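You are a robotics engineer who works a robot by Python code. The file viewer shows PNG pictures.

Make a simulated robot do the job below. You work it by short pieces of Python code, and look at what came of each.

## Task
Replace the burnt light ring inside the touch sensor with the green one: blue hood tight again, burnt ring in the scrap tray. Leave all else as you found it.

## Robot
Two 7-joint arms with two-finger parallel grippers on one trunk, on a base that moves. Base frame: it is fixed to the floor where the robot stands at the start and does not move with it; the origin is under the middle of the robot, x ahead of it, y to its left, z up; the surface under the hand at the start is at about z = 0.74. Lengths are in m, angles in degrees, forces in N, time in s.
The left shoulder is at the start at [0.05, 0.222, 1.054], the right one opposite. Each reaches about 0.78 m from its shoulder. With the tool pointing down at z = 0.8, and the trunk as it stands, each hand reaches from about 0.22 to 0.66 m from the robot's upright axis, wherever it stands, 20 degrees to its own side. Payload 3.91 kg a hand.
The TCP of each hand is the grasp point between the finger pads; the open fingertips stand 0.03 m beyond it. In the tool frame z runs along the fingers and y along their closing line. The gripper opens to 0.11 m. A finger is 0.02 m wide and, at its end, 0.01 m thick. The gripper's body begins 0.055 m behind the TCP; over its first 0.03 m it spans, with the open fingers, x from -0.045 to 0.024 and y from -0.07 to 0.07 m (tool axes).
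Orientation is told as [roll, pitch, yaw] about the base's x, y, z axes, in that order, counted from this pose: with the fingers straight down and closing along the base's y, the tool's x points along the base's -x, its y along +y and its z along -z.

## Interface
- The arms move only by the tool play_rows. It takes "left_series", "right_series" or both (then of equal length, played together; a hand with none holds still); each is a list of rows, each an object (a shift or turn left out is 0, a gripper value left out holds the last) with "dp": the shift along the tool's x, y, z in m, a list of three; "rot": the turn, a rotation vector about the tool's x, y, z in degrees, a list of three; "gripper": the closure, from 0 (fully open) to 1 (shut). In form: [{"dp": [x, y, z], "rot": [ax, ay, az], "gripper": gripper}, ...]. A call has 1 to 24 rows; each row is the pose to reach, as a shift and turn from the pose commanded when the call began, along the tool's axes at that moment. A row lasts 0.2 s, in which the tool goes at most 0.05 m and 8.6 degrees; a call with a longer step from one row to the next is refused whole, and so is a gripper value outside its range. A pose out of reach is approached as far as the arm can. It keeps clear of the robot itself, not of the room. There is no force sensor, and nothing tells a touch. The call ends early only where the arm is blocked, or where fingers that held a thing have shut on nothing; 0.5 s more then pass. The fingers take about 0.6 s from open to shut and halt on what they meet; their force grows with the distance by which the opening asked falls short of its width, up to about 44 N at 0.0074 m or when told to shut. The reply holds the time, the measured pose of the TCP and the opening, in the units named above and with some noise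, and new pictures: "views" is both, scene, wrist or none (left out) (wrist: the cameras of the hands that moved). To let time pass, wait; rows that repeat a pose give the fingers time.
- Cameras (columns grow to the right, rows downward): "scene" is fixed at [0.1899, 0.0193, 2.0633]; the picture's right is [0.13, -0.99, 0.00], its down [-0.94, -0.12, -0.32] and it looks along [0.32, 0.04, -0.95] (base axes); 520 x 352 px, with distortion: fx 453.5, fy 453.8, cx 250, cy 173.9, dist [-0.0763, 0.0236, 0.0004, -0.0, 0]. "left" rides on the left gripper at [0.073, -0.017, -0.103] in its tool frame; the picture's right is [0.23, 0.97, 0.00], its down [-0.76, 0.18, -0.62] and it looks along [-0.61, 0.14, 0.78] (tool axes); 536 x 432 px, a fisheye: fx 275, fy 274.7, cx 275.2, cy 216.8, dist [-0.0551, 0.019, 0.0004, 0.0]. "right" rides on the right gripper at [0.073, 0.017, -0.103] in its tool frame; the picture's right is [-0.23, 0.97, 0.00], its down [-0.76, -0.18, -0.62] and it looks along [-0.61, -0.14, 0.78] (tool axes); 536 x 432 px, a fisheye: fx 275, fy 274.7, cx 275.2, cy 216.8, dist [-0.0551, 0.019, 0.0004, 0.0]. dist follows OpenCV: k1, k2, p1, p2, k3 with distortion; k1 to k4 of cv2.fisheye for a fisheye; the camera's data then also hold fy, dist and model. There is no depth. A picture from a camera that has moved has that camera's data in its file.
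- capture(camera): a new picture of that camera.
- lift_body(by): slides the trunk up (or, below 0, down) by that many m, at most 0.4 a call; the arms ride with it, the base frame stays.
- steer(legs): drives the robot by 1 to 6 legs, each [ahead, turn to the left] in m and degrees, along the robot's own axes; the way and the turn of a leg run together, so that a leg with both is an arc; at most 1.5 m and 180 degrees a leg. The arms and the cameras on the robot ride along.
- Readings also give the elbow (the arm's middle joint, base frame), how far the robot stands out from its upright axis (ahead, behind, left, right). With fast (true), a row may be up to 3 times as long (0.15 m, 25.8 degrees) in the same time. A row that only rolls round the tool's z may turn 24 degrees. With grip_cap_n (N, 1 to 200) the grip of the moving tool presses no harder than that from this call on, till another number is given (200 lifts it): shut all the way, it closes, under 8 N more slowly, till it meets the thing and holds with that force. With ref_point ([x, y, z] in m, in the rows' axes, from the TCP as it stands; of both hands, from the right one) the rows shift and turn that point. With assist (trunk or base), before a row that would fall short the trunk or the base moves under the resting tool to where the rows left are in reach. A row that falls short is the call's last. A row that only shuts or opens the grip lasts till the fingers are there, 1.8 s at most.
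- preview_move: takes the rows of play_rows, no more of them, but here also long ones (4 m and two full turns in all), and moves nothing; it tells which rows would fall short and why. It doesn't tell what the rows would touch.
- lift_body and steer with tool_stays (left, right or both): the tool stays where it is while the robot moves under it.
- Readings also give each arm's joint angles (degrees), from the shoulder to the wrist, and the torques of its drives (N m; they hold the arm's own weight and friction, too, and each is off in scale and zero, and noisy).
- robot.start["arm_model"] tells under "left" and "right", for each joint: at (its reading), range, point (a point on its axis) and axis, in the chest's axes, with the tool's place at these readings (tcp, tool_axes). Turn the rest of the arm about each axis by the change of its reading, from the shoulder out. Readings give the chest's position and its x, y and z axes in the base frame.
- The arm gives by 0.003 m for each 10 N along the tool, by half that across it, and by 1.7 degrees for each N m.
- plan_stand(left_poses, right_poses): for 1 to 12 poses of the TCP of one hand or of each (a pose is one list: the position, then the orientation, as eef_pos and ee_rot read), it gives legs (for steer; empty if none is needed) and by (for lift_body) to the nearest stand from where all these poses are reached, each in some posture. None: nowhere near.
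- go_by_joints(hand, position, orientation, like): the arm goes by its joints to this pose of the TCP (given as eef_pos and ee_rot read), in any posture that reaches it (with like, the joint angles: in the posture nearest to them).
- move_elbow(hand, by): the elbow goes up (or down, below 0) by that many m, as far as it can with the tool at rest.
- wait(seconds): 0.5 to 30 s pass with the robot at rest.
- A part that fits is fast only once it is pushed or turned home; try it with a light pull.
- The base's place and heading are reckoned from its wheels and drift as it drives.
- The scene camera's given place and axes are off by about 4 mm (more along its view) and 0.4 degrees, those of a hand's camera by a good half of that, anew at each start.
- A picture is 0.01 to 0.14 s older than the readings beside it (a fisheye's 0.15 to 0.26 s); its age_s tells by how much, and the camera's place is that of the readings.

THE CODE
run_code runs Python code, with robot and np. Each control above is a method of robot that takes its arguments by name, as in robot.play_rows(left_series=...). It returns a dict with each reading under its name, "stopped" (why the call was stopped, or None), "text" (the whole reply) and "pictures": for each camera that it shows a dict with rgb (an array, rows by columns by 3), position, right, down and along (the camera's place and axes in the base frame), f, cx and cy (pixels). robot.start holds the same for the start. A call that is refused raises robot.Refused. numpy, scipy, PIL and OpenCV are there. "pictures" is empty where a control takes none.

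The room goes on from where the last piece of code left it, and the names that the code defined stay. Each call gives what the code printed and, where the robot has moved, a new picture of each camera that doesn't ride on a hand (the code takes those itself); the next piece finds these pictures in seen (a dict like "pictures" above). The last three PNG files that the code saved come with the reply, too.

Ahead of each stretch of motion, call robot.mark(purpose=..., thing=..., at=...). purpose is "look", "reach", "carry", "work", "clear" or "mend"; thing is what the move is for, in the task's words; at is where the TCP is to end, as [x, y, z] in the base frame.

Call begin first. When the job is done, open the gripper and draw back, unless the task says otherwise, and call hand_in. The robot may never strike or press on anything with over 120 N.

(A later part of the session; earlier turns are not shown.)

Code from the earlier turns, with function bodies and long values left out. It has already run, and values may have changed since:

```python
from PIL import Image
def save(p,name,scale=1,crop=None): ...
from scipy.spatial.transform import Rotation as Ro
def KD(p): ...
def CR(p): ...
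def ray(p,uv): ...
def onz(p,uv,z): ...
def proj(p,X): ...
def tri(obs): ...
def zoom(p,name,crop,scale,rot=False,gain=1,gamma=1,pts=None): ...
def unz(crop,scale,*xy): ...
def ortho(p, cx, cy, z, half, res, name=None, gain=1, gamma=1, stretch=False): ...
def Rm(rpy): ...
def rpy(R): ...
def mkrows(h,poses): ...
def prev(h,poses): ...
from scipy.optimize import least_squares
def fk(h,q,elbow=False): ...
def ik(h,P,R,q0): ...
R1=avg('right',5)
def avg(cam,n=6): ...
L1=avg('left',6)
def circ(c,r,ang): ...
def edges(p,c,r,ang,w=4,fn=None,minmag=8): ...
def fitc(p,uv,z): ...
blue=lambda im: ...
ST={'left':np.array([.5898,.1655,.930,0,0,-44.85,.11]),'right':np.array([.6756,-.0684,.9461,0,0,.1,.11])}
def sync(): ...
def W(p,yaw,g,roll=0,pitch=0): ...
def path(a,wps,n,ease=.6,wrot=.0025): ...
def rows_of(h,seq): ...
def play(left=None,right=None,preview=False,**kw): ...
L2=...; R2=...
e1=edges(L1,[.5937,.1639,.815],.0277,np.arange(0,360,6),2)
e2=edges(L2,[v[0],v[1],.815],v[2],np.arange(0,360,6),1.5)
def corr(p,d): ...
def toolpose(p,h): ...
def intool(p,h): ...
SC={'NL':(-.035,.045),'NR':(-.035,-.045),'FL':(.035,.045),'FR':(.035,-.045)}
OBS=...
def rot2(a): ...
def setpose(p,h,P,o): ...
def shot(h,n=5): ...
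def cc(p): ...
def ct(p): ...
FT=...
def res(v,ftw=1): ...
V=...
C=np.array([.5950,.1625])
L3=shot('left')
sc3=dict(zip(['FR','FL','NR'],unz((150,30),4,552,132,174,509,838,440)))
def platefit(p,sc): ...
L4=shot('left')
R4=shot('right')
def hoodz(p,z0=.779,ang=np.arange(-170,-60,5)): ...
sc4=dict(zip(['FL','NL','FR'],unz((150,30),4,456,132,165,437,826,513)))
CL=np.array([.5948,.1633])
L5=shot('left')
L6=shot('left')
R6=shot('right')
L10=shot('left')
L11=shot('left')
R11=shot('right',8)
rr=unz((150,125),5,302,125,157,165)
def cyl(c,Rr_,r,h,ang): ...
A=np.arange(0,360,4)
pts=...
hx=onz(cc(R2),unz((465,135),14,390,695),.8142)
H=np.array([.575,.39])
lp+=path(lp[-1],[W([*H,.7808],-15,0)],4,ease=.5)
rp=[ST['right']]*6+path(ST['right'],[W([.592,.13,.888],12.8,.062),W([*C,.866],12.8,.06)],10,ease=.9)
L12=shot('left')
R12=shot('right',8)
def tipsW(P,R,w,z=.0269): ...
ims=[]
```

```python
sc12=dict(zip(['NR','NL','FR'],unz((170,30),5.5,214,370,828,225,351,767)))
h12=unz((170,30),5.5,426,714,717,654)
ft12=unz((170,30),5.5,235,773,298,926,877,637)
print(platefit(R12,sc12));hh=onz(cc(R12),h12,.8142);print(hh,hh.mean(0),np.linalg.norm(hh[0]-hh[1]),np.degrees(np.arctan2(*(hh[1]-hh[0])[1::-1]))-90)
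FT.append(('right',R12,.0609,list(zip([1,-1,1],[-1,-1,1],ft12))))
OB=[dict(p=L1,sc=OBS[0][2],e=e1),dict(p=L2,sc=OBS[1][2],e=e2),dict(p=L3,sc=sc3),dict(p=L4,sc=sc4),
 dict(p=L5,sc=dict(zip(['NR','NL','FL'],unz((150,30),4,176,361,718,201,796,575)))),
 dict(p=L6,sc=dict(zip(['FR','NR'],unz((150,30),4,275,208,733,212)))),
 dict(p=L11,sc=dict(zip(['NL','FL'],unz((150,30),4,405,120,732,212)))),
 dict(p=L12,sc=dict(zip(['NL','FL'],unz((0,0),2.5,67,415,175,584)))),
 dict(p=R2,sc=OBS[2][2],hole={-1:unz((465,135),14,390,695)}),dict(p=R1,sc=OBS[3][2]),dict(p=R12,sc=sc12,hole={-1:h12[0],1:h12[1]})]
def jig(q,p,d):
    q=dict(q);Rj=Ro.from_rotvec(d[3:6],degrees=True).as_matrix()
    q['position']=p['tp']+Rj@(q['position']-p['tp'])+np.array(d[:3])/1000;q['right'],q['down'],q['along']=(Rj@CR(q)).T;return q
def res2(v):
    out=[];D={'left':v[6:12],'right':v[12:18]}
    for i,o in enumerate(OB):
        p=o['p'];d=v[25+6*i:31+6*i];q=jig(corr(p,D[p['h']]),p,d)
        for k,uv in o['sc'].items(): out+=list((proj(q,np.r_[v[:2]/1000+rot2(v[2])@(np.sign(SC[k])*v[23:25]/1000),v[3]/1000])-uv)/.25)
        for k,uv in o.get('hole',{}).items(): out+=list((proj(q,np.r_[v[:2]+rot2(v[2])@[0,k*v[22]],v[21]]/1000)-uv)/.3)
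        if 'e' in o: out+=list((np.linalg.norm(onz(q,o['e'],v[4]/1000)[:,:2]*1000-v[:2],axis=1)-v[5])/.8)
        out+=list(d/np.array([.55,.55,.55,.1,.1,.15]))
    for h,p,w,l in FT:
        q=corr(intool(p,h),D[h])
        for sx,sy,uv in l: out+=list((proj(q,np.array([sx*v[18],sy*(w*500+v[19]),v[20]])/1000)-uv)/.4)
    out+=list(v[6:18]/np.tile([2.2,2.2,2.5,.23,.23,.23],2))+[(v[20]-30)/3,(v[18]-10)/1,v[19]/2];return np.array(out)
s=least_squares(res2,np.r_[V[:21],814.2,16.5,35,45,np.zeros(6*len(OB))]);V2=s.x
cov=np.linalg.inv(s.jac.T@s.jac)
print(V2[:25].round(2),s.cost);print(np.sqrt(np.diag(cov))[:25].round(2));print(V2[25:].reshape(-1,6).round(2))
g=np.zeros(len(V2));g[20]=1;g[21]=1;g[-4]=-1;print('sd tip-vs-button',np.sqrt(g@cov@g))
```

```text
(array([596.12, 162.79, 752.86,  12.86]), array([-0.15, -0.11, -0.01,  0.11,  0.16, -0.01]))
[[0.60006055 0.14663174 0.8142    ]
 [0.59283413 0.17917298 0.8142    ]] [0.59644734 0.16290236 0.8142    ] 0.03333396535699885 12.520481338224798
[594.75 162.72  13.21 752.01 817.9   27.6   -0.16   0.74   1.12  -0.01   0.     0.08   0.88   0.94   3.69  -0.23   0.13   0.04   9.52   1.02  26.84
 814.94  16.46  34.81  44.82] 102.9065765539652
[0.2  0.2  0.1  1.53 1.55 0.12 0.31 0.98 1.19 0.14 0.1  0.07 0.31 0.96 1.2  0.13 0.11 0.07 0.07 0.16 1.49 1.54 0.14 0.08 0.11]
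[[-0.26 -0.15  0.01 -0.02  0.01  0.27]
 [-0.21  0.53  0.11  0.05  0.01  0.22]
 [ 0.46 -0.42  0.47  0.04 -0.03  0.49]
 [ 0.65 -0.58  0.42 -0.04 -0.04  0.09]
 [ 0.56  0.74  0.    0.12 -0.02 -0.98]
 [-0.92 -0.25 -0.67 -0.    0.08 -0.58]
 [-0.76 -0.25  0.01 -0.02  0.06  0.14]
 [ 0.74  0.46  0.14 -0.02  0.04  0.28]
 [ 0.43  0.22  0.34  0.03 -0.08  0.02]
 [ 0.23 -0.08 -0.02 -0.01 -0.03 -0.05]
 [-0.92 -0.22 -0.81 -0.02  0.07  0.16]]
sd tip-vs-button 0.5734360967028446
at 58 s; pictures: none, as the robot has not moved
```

```python
import inspect
SIG=np.array([.55,.55,.55,.15,.15,.5])
def res2(v):
    out=[];D={'left':v[6:12],'right':v[12:18]}
    for i,o in enumerate(OB):
        p=o['p'];d=v[25+6*i:31+6*i];q=jig(corr(p,D[p['h']]),p,d)
        for k,uv in o['sc'].items(): out+=list((proj(q,np.r_[v[:2]/1000+rot2(v[2])@(np.sign(SC[k])*v[23:25]/1000),v[3]/1000])-uv)/.25)
        for k,uv in o.get('hole',{}).items(): out+=list((proj(q,np.r_[v[:2]+rot2(v[2])@[0,k*v[22]],v[21]]/1000)-uv)/.3)
        if 'e' in o: out+=list((np.linalg.norm(onz(q,o['e'],v[4]/1000)[:,:2]*1000-v[:2],axis=1)-v[5])/.8)
        out+=list(d/SIG)
    for h,p,w,l in FT:
        q=corr(intool(p,h),D[h])
        for sx,sy,uv in l: out+=list((proj(q,np.array([sx*v[18],sy*(w*500+v[19]),v[20]])/1000)-uv)/.4)
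    out+=list(v[6:18]/np.tile([2.2,2.2,2.5,.23,.23,.23],2))+[(v[20]-27)/.1,(v[18]-10)/1,v[19]/2,(v[23]-35)/.15,(v[24]-45)/.15];return np.array(out)
s=least_squares(res2,V2);V2=s.x
cov=np.linalg.inv(s.jac.T@s.jac)
print(V2[:25].round(2),s.cost);print(np.sqrt(np.diag(cov))[:25].round(2));print(V2[25:].reshape(-1,6).round(2))
DC={'left':V2[6:12],'right':V2[12:18]};C=V2[:2]/1000;PY=V2[2];ZS=V2[3]/1000;ZB=V2[21]/1000
true=R12['tp']+V2[-6:-3]/1000;print('true right',true,'cmd',ST['right'][:3],'button',C,ZB)
```

```text
[594.81 162.74  13.05 751.94 817.78  27.68  -0.23   0.53   0.7   -0.08   0.02   0.09   1.07   1.     3.34  -0.2    0.05   0.06   9.55   1.17  27.
 815.01  16.49  34.89  44.91] 39.455529955466844
[0.21 0.2  0.16 0.48 0.55 0.12 0.34 0.38 0.48 0.14 0.11 0.08 0.35 0.37 0.54 0.14 0.13 0.08 0.07 0.16 0.1  0.54 0.13 0.07 0.09]
[[-0.26 -0.16  0.11  0.01 -0.    0.39]
 [-0.17  0.53  0.15  0.05  0.03  0.2 ]
 [ 0.39 -0.4   0.48  0.01 -0.04  0.55]
 [ 0.64 -0.59  0.4  -0.08 -0.08 -0.02]
 [ 0.58  0.66 -0.    0.09 -0.04 -1.61]
 [-0.4  -0.06 -0.61  0.02  0.06 -1.44]
 [-0.48 -0.19  0.08 -0.03  0.08  0.25]
 [-0.    0.46 -0.08  0.02  0.05  0.65]
 [ 0.31  0.09  0.3   0.06 -0.12  0.02]
 [ 0.09 -0.14 -0.08 -0.06 -0.03 -0.16]
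 [-0.7  -0.19 -0.74  0.01  0.1   0.16]]
true right [0.59510043 0.16281414 0.86535853] cmd [0.595  0.1625 0.866 ] button [0.59480568 0.16273682] 0.8150092160550041
at 58 s; pictures: none, as the robot has not moved
```

```python
CRr=np.array([.5947,.1624]);YR=12.8
robot.mark(purpose='reach',thing='red button of the touch sensor',at=[*C,.835])
a=W([*H,.7808],-15,.074)
lp=[a,a]+path(a,[W([*H,.85],-15,.074),W([.572,.385,.89],-15,.06)],7,ease=.9)
rp=path(ST['right'],[W([*CRr,.8354],YR,.054)],6,ease=.9)
r=play(lp,rp)
L13=shot('left',8);R13=shot('right',6)
save(L13,'l0.png',2)
u=proj(cc(L13),[*C,.8]).astype(int);cl13=(max(u[0]-45,0),u[1]-55,u[0]+65,u[1]+45);print(cl13)
pts=np.vstack([proj(cc(L13),tipsW(R13['tp'],R13['tR'],R13['w'],.027))]+[proj(cc(L13),circ([*C,z],.0215,np.arange(30,210,5))) for z in(.788,.797,.806,.815)])
zoom(L13,'l.png',cl13,10,gamma=.7,pts=pts);zoom(R13,'r.png',(170,30,380,220),5.5,gamma=.7)
```

```text
left t 60.6 cmd [0.572, 0.385, 0.89, 0.0, 0.0, -15.0, 0.06] 
  meas [0.5709, 0.3854, 0.8907] [-0.1, 0.0, -15.0] w 0.0602 err mm [-1.1  0.4  0.7] 
  q [87.8, 84.1, -82.5, 115.2, 92.1, -94.9, 16.1] tau [7.36, 0.08, 6.28, 0.19, 0.13, -0.07, 0.08]
right t 60.6 cmd [0.5947, 0.1624, 0.8354, 0.0, 0.0, 12.8, 0.054] 
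  meas [0.5962, 0.1625, 0.8341] [0.2, 0.2, 12.7] w 0.0539 err mm [ 1.5  0.1 -1.3] 
  q [85.8, -15.8, -91.0, 67.9, -93.6, 88.5, -108.8] tau [9.73, -0.27, 5.37, -0.3, 0.03, 0.08, 0.12]
(np.int64(18), np.int64(125), np.int64(128), np.int64(225))
at 61 s; pictures: scene, l0.png, l.png, r.png
```

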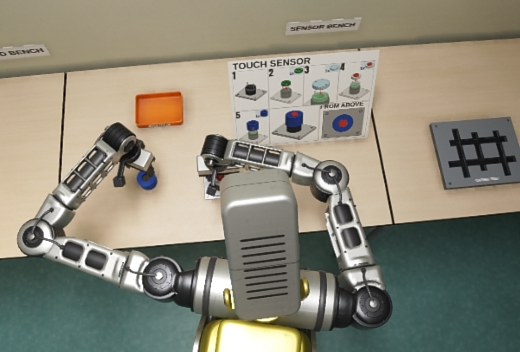

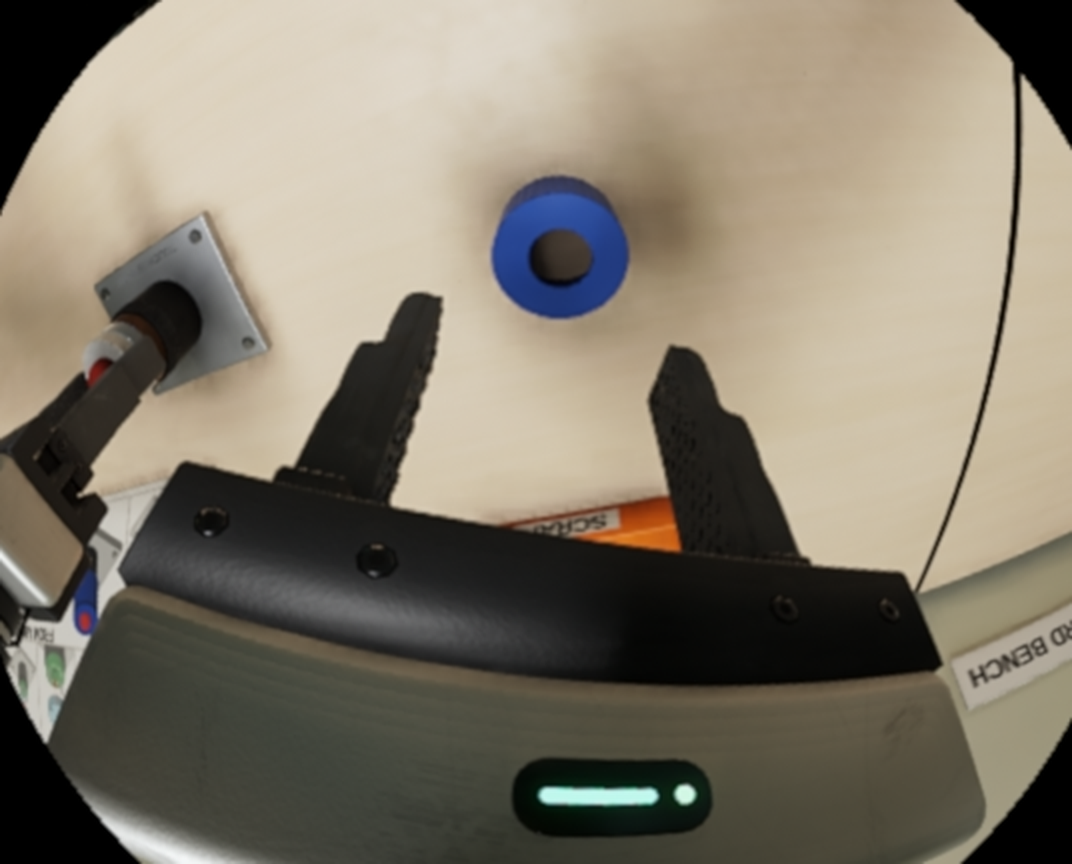

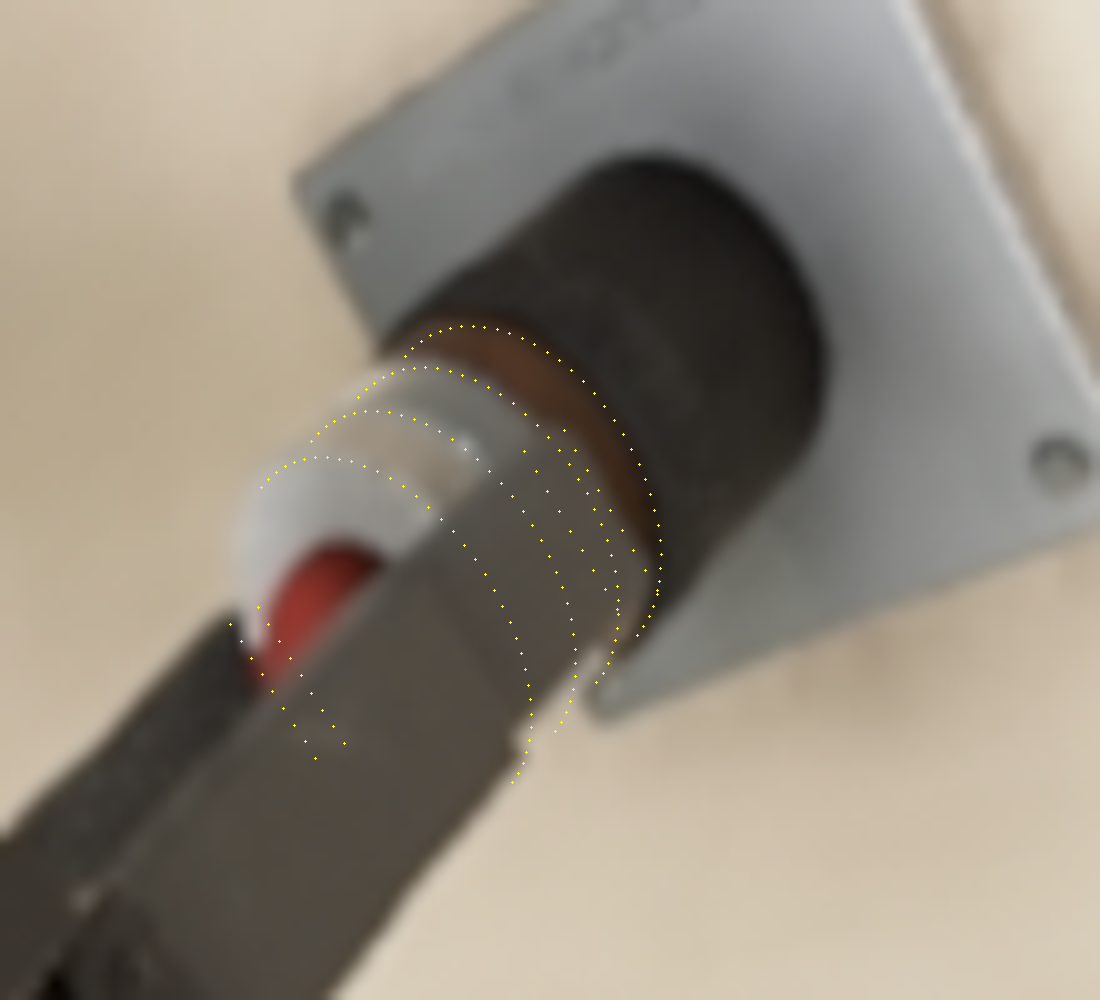

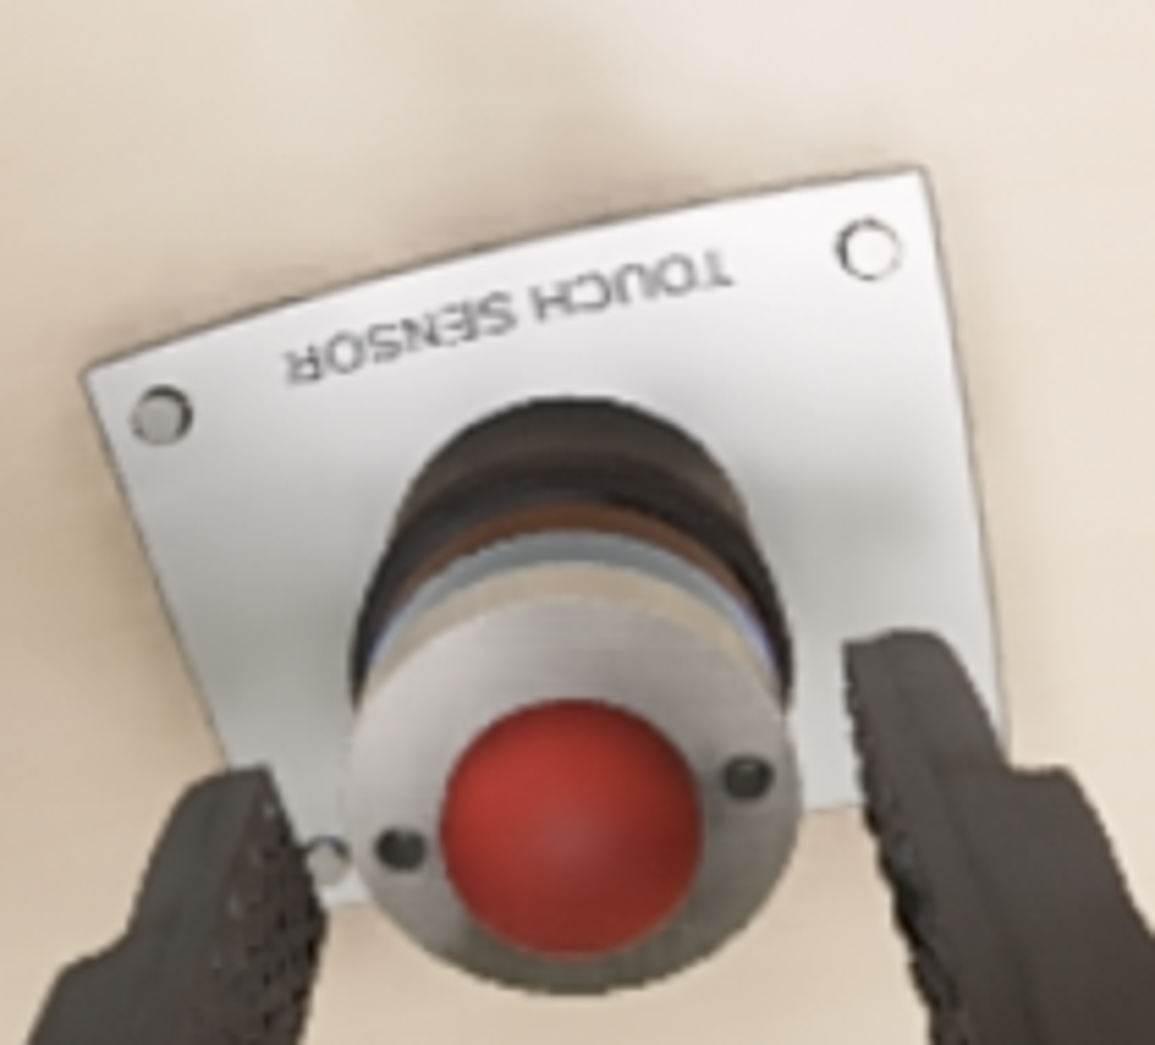

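```python
SCW={k:np.r_[C+rot2(PY)@(np.sign(v)*V2[23:25]/1000),ZS] for k,v in SC.items()}
def locate(p,sc,extra=(),pr=True,sig=(1.5,1.5,1.5,.12,.12,1.5)):
    q0=cc(p);ob=[(SCW[k],uv) for k,uv in sc.items()]+list(extra)
    f=lambda d:np.r_[np.concatenate([proj(jig(q0,p,d),X)-uv for X,uv in ob])/.2,d/np.array(sig)]
    s=least_squares(f,np.zeros(6));d=s.x;q=jig(q0,p,d)
    q['tp']=p['tp']+d[:3]/1000;q['tR']=Ro.from_rotvec(d[3:],degrees=True).as_matrix()@p['tR']
    if pr:print('true',(q['tp']*1000).round(2),rpy(q['tR']).round(2),'res px',(s.fun[:-6]*.2).round(2))
    return q
cr_=(170,30)
q13=locate(R13,dict(zip(['NR','NL','FR'],unz(cr_,5.5,161,416,868,249,325,860))))
h13=unz(cr_,5.5,400,849,747,778)
def pair(hh): print('centre',(hh.mean(0)*1000).round(2),'gap',round(np.linalg.norm(hh[0]-hh[1])*1000,2),'yaw',round(np.degrees(np.arctan2(*(hh[1]-hh[0])[1::-1]))-90,2))
pair(onz(q13,h13,ZB))
if abs(q13['tp'][2]-.8348)<.001:
    robot.mark(purpose='carry',thing='red button of the touch sensor',at=[.59,.0,.773])
    a=W([*CRr,.8354],YR,0)
    r=play(None,[a],grip_cap_n=22)
    R14=shot('right')
    r=play(None,path(a,[W([*CRr,.8554],YR,0)],6,ease=.9))
    R15=shot('right');L15=shot('left')
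    zoom(L15,'l.png',cl13,10,gamma=.7);zoom(R14,'r0.png',(170,30,380,220),5.5,gamma=.7);zoom(R15,'r.png',(170,30,380,220),5.5,gamma=.7)
```

```text
true [596.28 162.77 834.49] [ 0.2   0.17 12.86] res px [ 0.02 -0.1  -0.05  0.02  0.03  0.1 ]
centre [594.72 162.91 815.01] gap 32.97 yaw 13.05
right t 61.7 cmd [0.5947, 0.1624, 0.8354, 0.0, 0.0, 12.8, 0.0] 
  meas [0.5963, 0.1624, 0.8341] [0.2, 0.2, 12.7] w 0.0419 err mm [ 1.6  0.  -1.3] 
  q [85.8, -15.8, -91.0, 67.9, -93.6, 88.5, -108.8] tau [9.73, -0.51, 5.23, -0.59, -0.01, 0.05, 0.06]
right t 63.2 cmd [0.5947, 0.1624, 0.8554, 0.0, 0.0, 12.8, 0.0] 
  meas [0.5945, 0.1623, 0.8545] [0.1, 0.1, 12.7] w 0.0419 err mm [-0.2 -0.1 -0.9] 
  q [87.8, -15.6, -89.4, 68.6, -92.2, 90.3, -108.4] tau [10.08, 0.01, 5.38, -0.74, 0.09, 0.08, 0.08]
at 63 s; pictures: scene, l.png, r0.png, r.png
```

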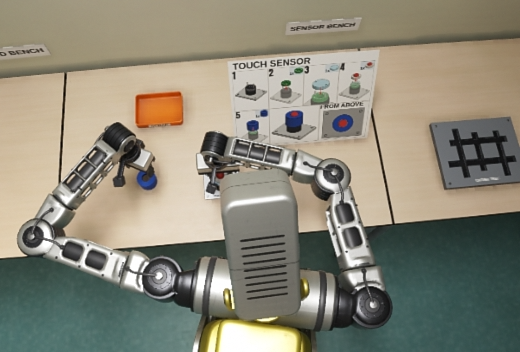

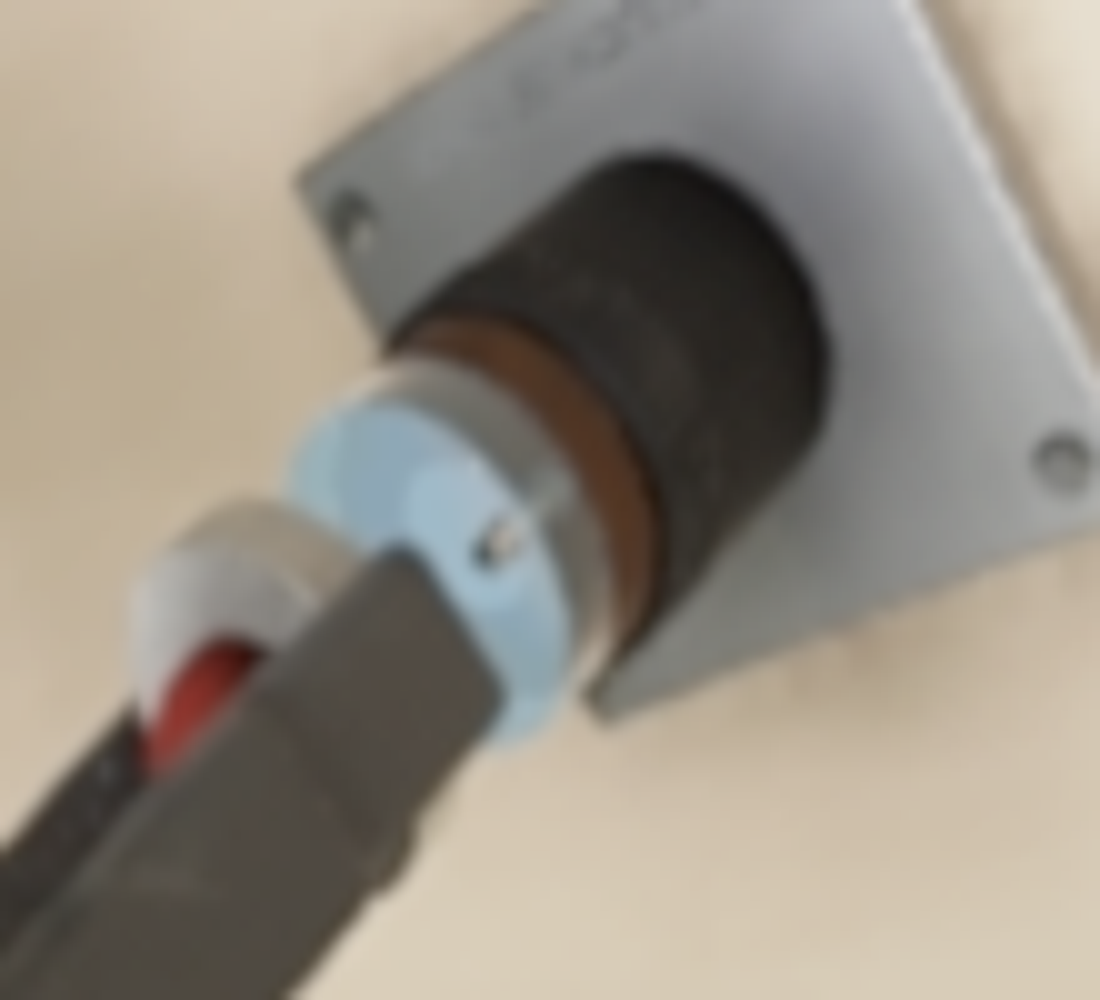

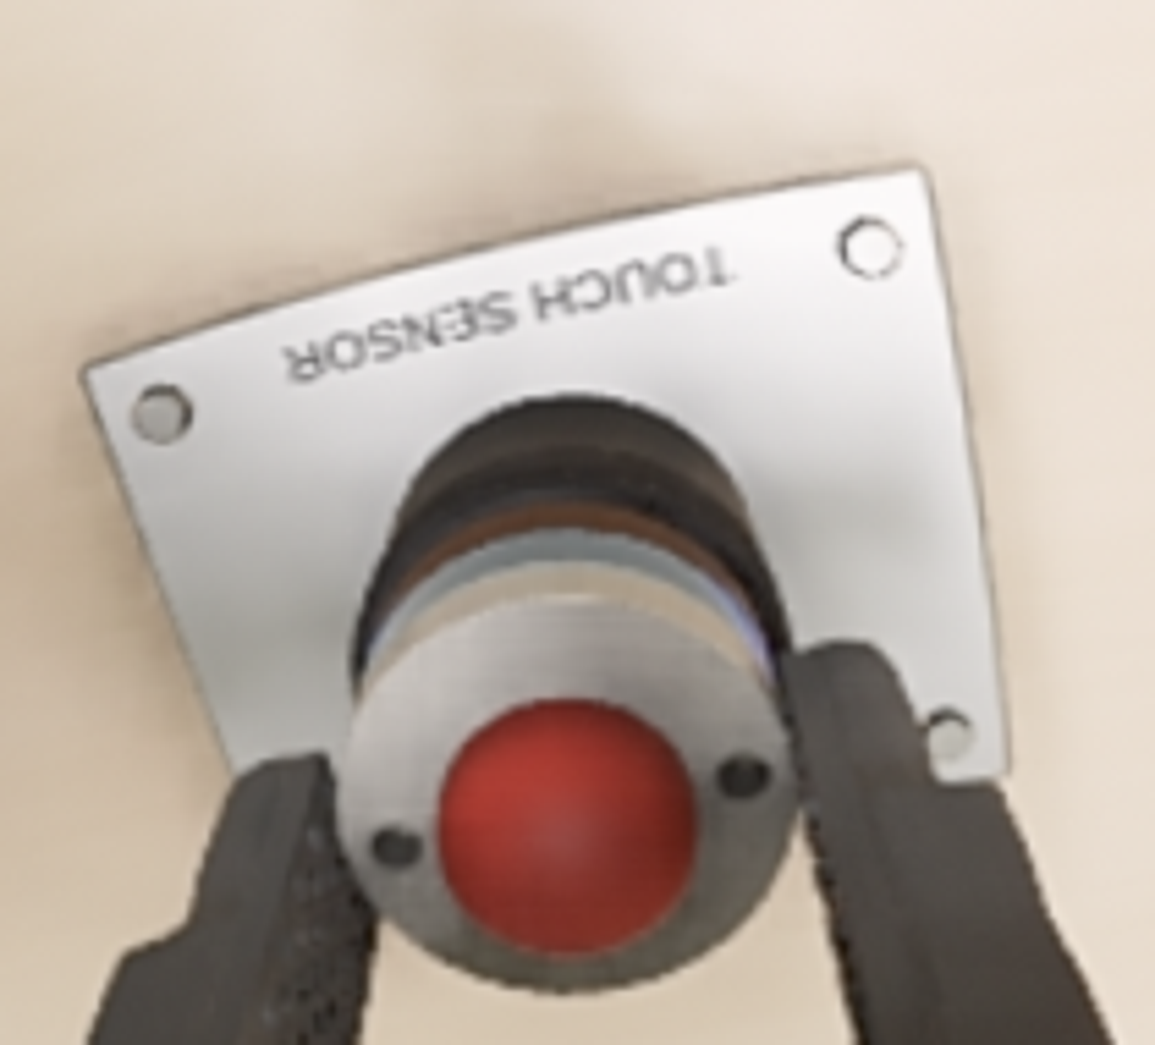

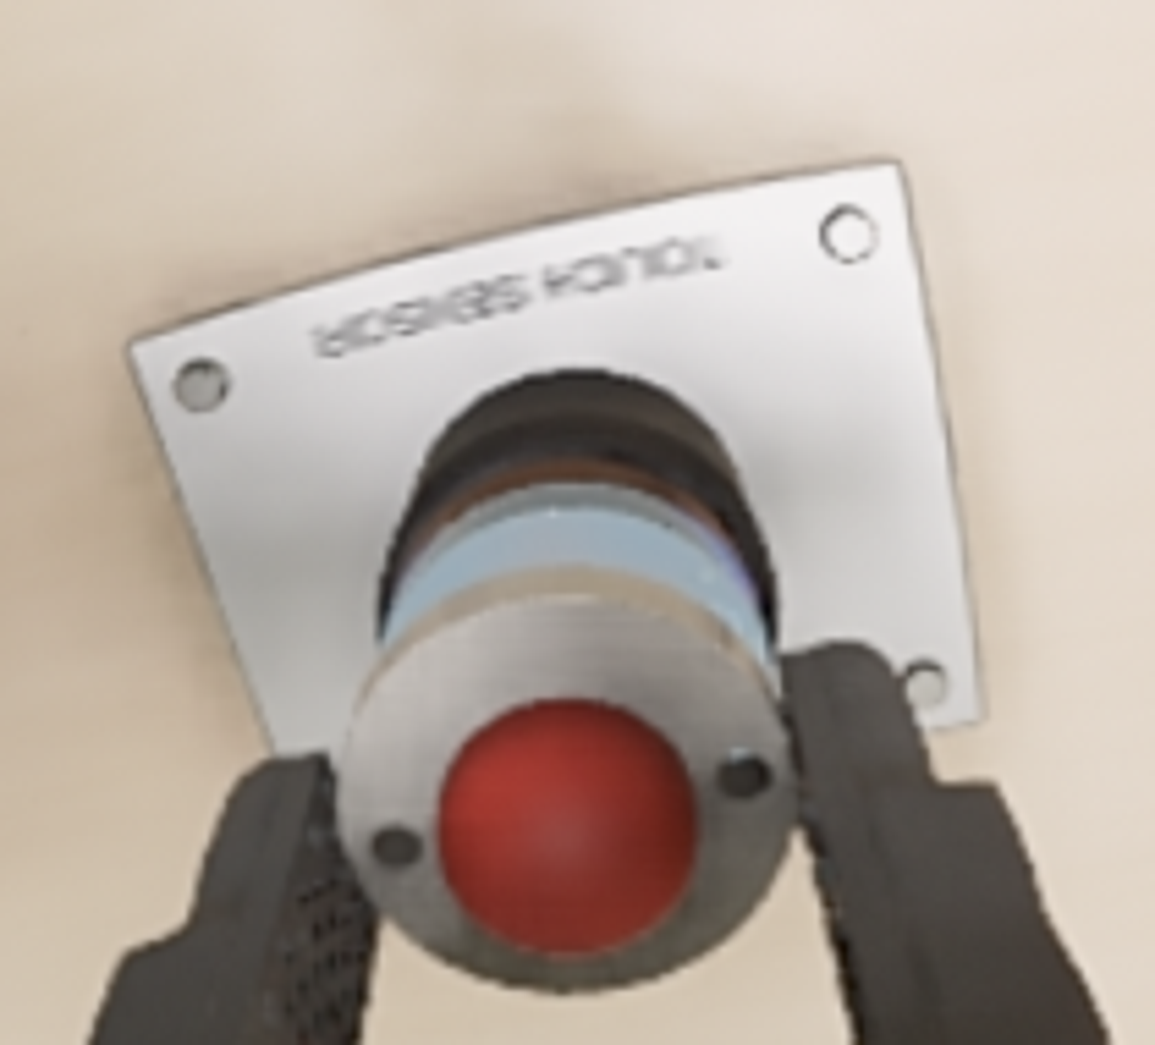

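```python
q14=locate(R14,dict(zip(['NR','NL','FL'],unz(cr_,5.5,162,413,869,247,947,734))))
h14=unz(cr_,5.5,396,847,743,776);pair(onz(q14,h14,ZB))
q15=locate(R15,dict(zip(['NR','NL','FL'],unz(cr_,5.5,201,385,849,234,924,682))))
B=np.array([.60,.035])
rp=path(ST['right'],[W([.596,.125,.857],YR,0),W([.5995,.05,.825],YR,0),W([*B,.785],YR,0)],9,ease=.7)
rp+=path(rp[-1],[W([*B,.7728],YR,0)],4,ease=.6)
r=play(None,rp)
R16=shot('right');L16=shot('left')
zoom(R16,'r.png',(170,30,380,220),5.5,gamma=.7);save(R16,'r0.png',2)
```

```text
true [596.64 162.56 834.48] [ 0.2   0.19 12.8 ] res px [ 0.05  0.06  0.04 -0.11 -0.08  0.06]
centre [594.84 162.33 815.01] gap 32.95 yaw 12.96
true [595.36 161.96 853.38] [ 0.11  0.06 12.77] res px [ 0.12 -0.02 -0.12 -0.09  0.    0.13]
right t 66.1 cmd [0.6, 0.035, 0.7728, 0.0, 0.0, 12.8, 0.0] 
  meas [0.6015, 0.0333, 0.7707] [0.2, 0.2, 12.7] w 0.0419 err mm [ 1.5 -1.7 -2.1] 
  q [80.4, 8.9, -96.4, 92.8, -99.7, 82.6, -107.5] tau [9.59, -1.02, 5.64, 0.04, -0.06, 0.04, 0.07]
at 66 s; pictures: scene, r.png, r0.png
```

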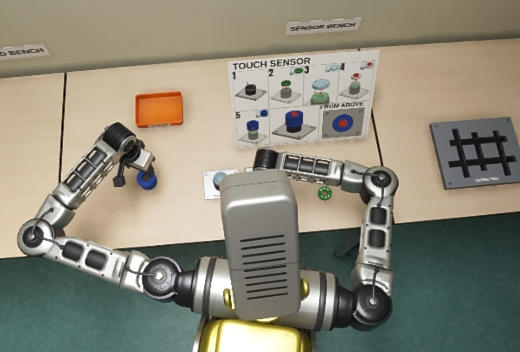

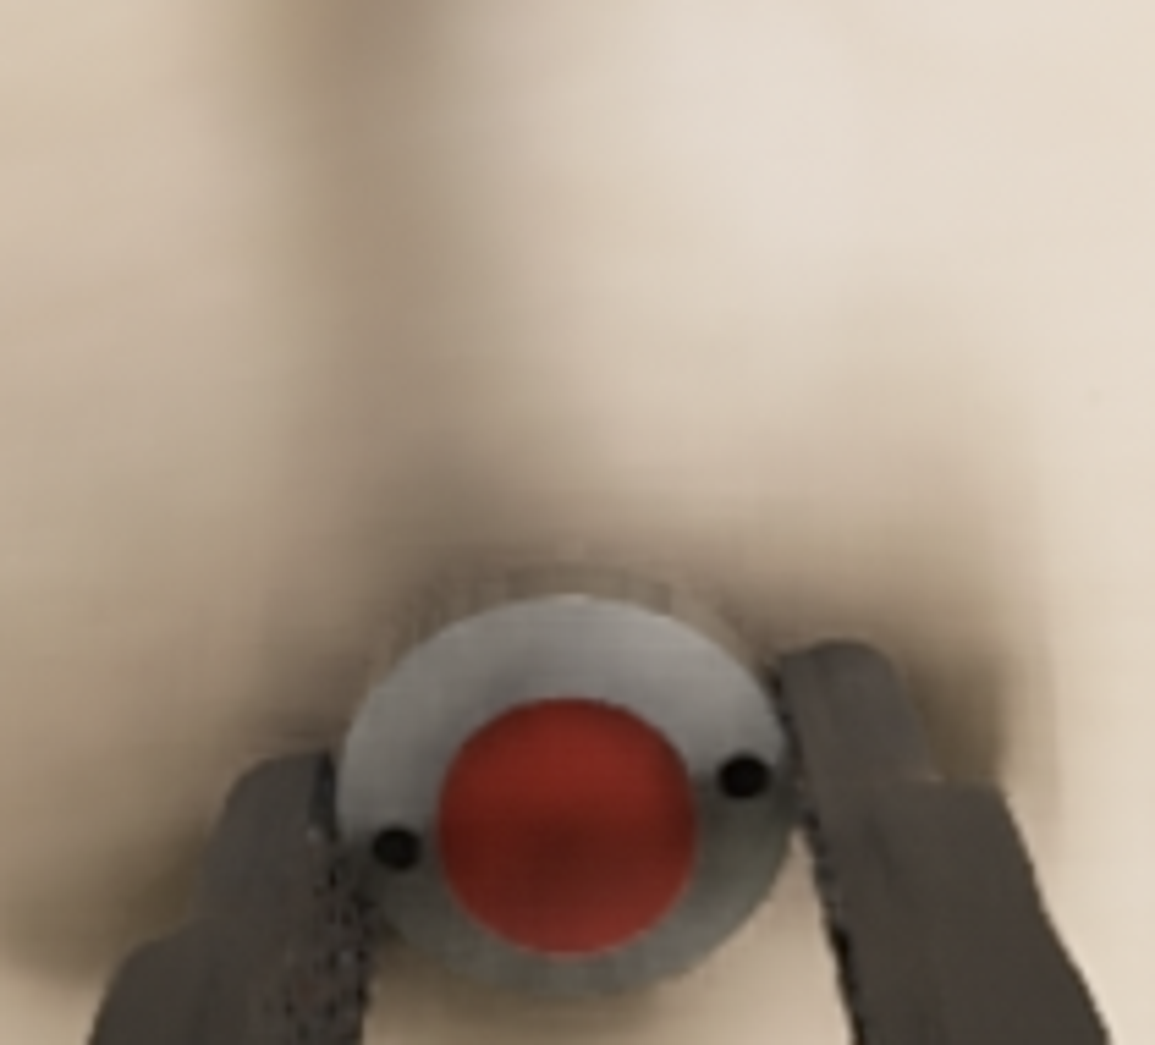

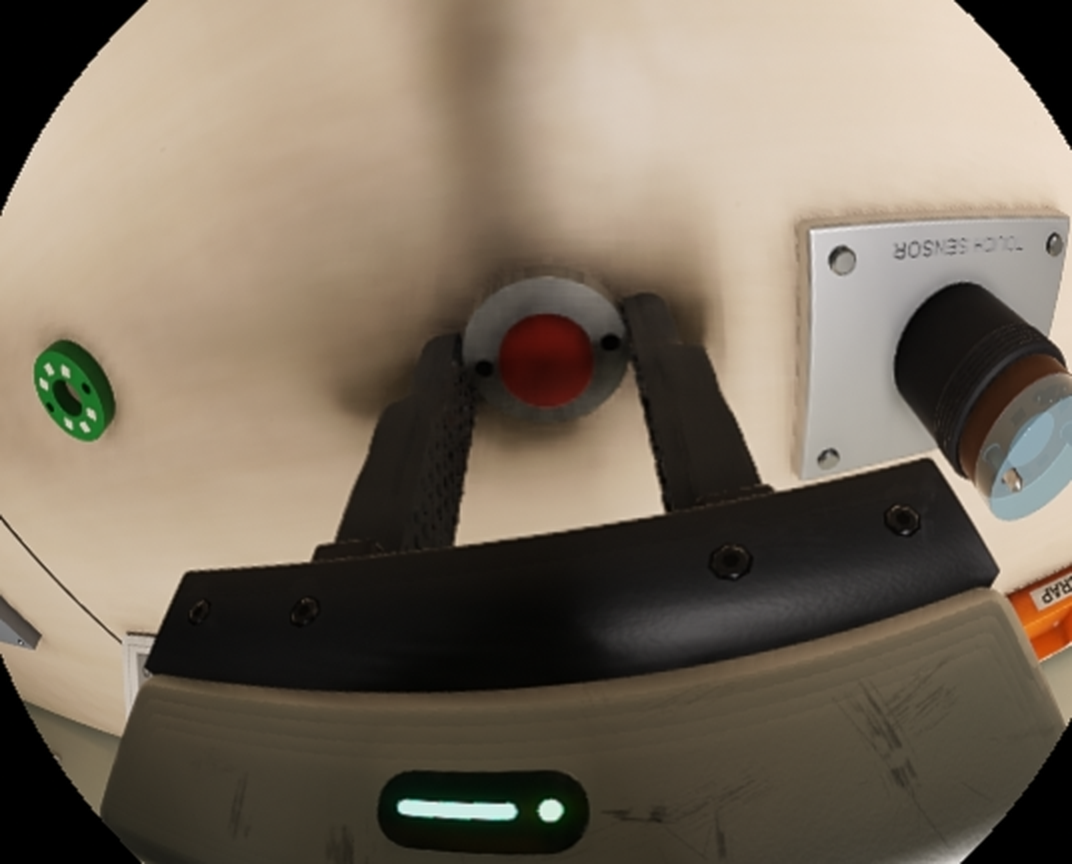

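```python
q16=locate(R16,dict(zip(['NR','NL','FR'],unz((0,0),2,842,260,1054,244,828,459))))
pts=[]
for zz in(.7425,.7505):
    for t in np.linspace(-1,1,25):
        pts+=[np.r_[C+rot2(PY)@[-.0428,.0528*t],zz],np.r_[C+rot2(PY)@[.0428*t,-.0528],zz]]
pts=np.vstack([proj(q16,np.array(pts))]+[proj(q16,circ([*C,z],.0215,np.arange(-200,-30,8))) for z in(.788,.797,.806)])
zoom(R16,'r.png',(385,95,536,270),7,gamma=.8,pts=pts)
zoom(R16,'r2.png',(10,162,70,228),12,gamma=.8)
zoom(R16,'r3.png',(485,220,525,260),20,gamma=.8)
```

```text
true [602.56  34.71 773.08] [ 0.3   0.23 12.81] res px [-0.07  0.05  0.11  0.03  0.02 -0.07]
at 66 s; pictures: r.png, r2.png, r3.png
```

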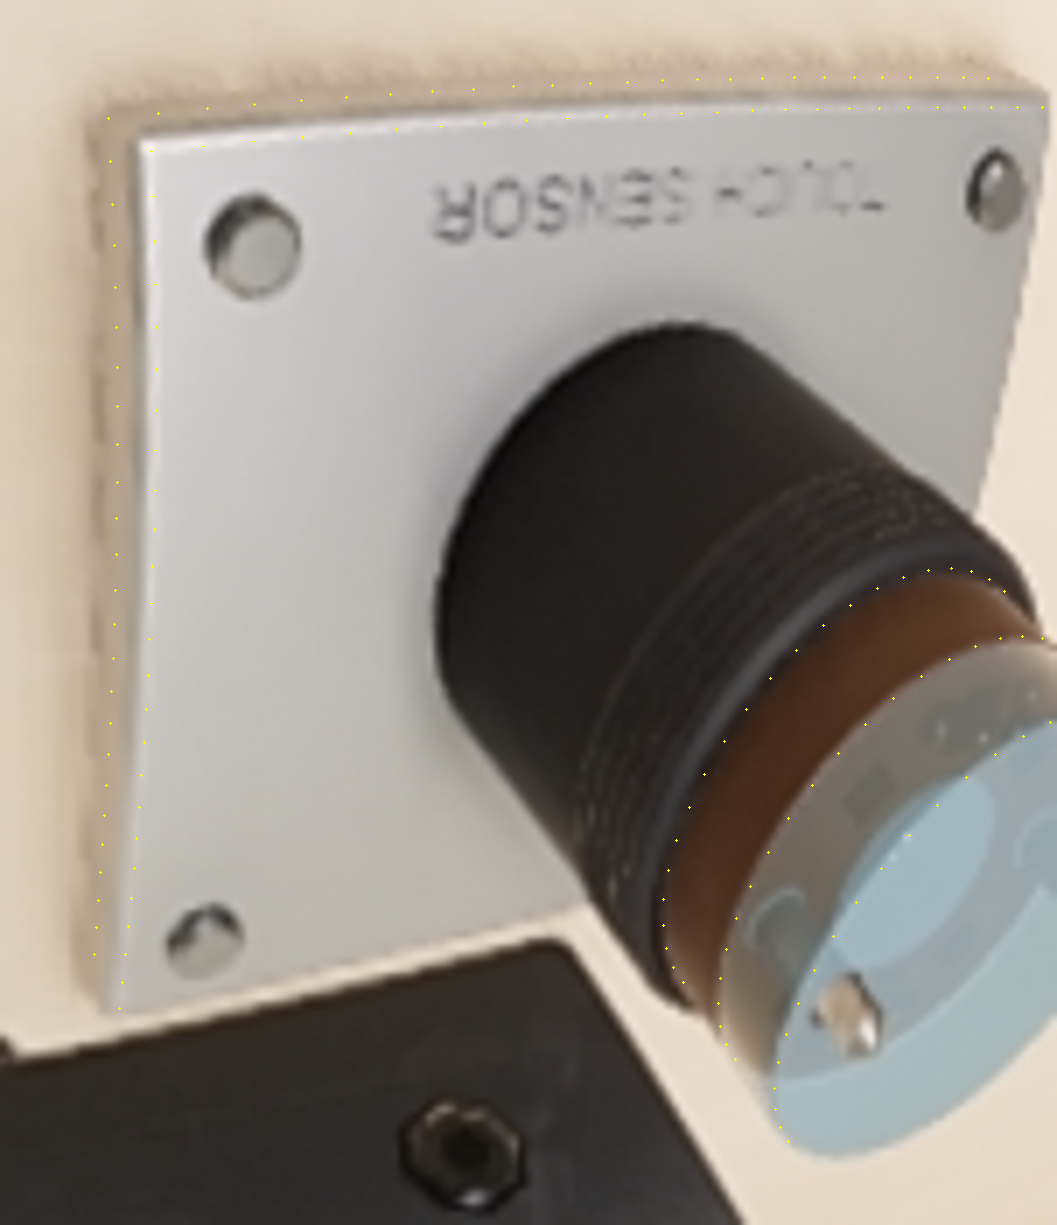

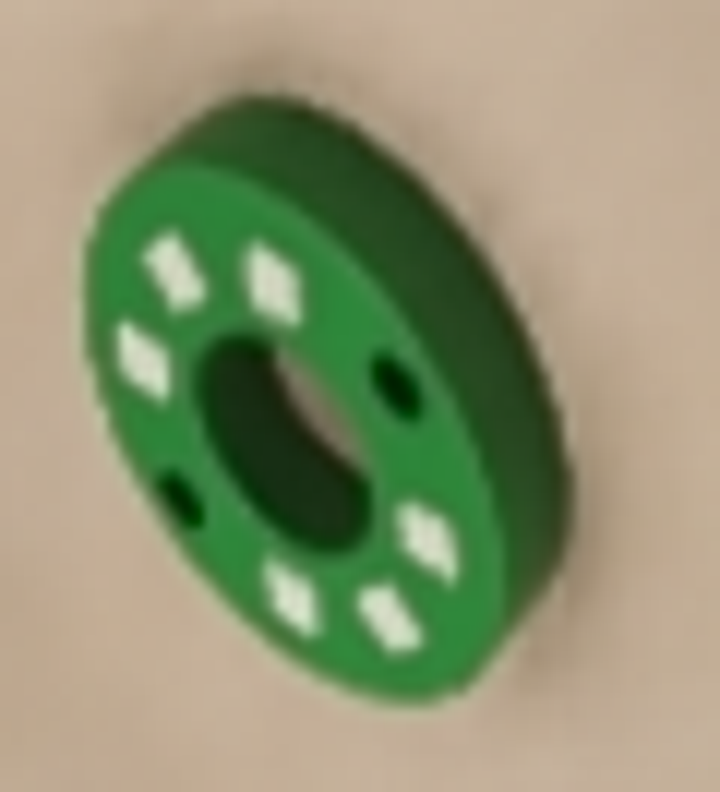

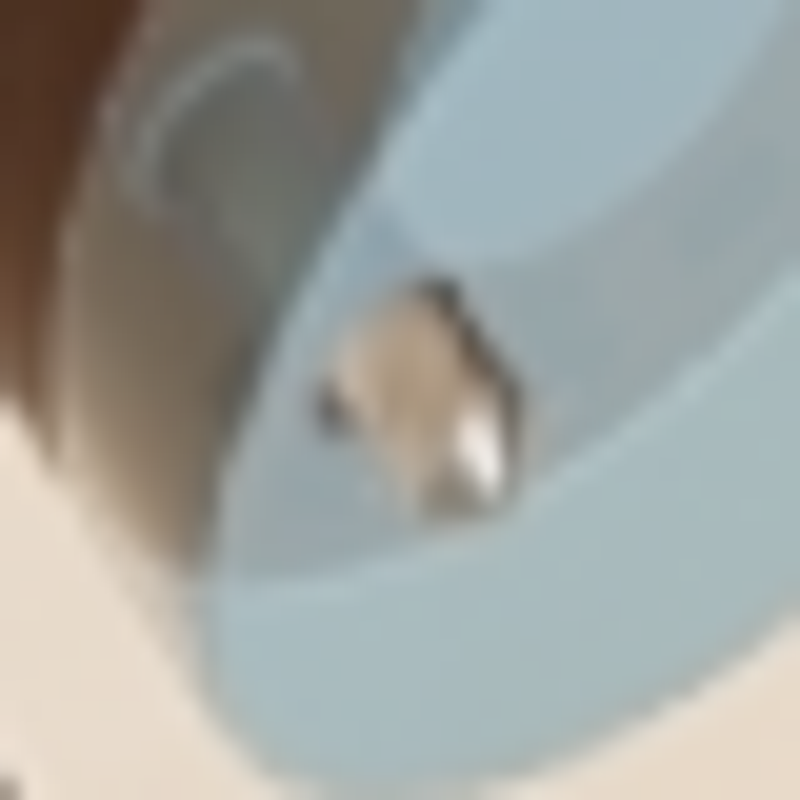

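```python
a=W([*B,.7718],YR,0);b=W([*B,.7718],YR,.054)
r=play(None,[a,b])
R17=shot('right')
CRr=np.array([.5935,.1623])
robot.mark(purpose='reach',thing='clear disc of the touch sensor',at=[*C,.826])
rp=path(b,[W([*B,.81],YR,.054),W([.598,.07,.858],YR,.054),W([.594,.15,.862],YR,.054),W([*CRr,.85],YR,.054)],12,ease=.7)
rp+=path(rp[-1],[W([*CRr,.8266],YR,.054)],5,ease=.7)
r=play(None,rp)
R18=shot('right',8);L18=shot('left')
zoom(R17,'r0.png',(170,30,380,220),5.5,gamma=.7);zoom(R18,'r.png',(170,30,380,220),5.5,gamma=.8);zoom(L18,'l.png',cl13,10,gamma=.7)
```

```text
right t 66.9 cmd [0.6, 0.035, 0.7718, 0.0, 0.0, 12.8, 0.054] 
  meas [0.6005, 0.035, 0.7715] [0.2, 0.2, 12.7] w 0.0536 err mm [ 0.5  0.  -0.3] 
  q [80.3, 8.7, -96.5, 92.7, -99.8, 82.5, -107.5] tau [9.24, -0.67, 5.57, -0.29, 0.07, 0.04, 0.14]
right t 71.2 cmd [0.5935, 0.1623, 0.8266, 0.0, 0.0, 12.8, 0.054] 
  meas [0.5933, 0.1634, 0.8273] [0.2, 0.1, 12.7] w 0.0536 err mm [-0.2  1.1  0.7] 
  q [85.4, -15.8, -92.5, 68.3, -93.4, 87.1, -108.3] tau [9.28, -0.45, 5.08, -0.37, -0.01, 0.03, 0.12]
at 71 s; pictures: scene, r0.png, r.png, l.png
```

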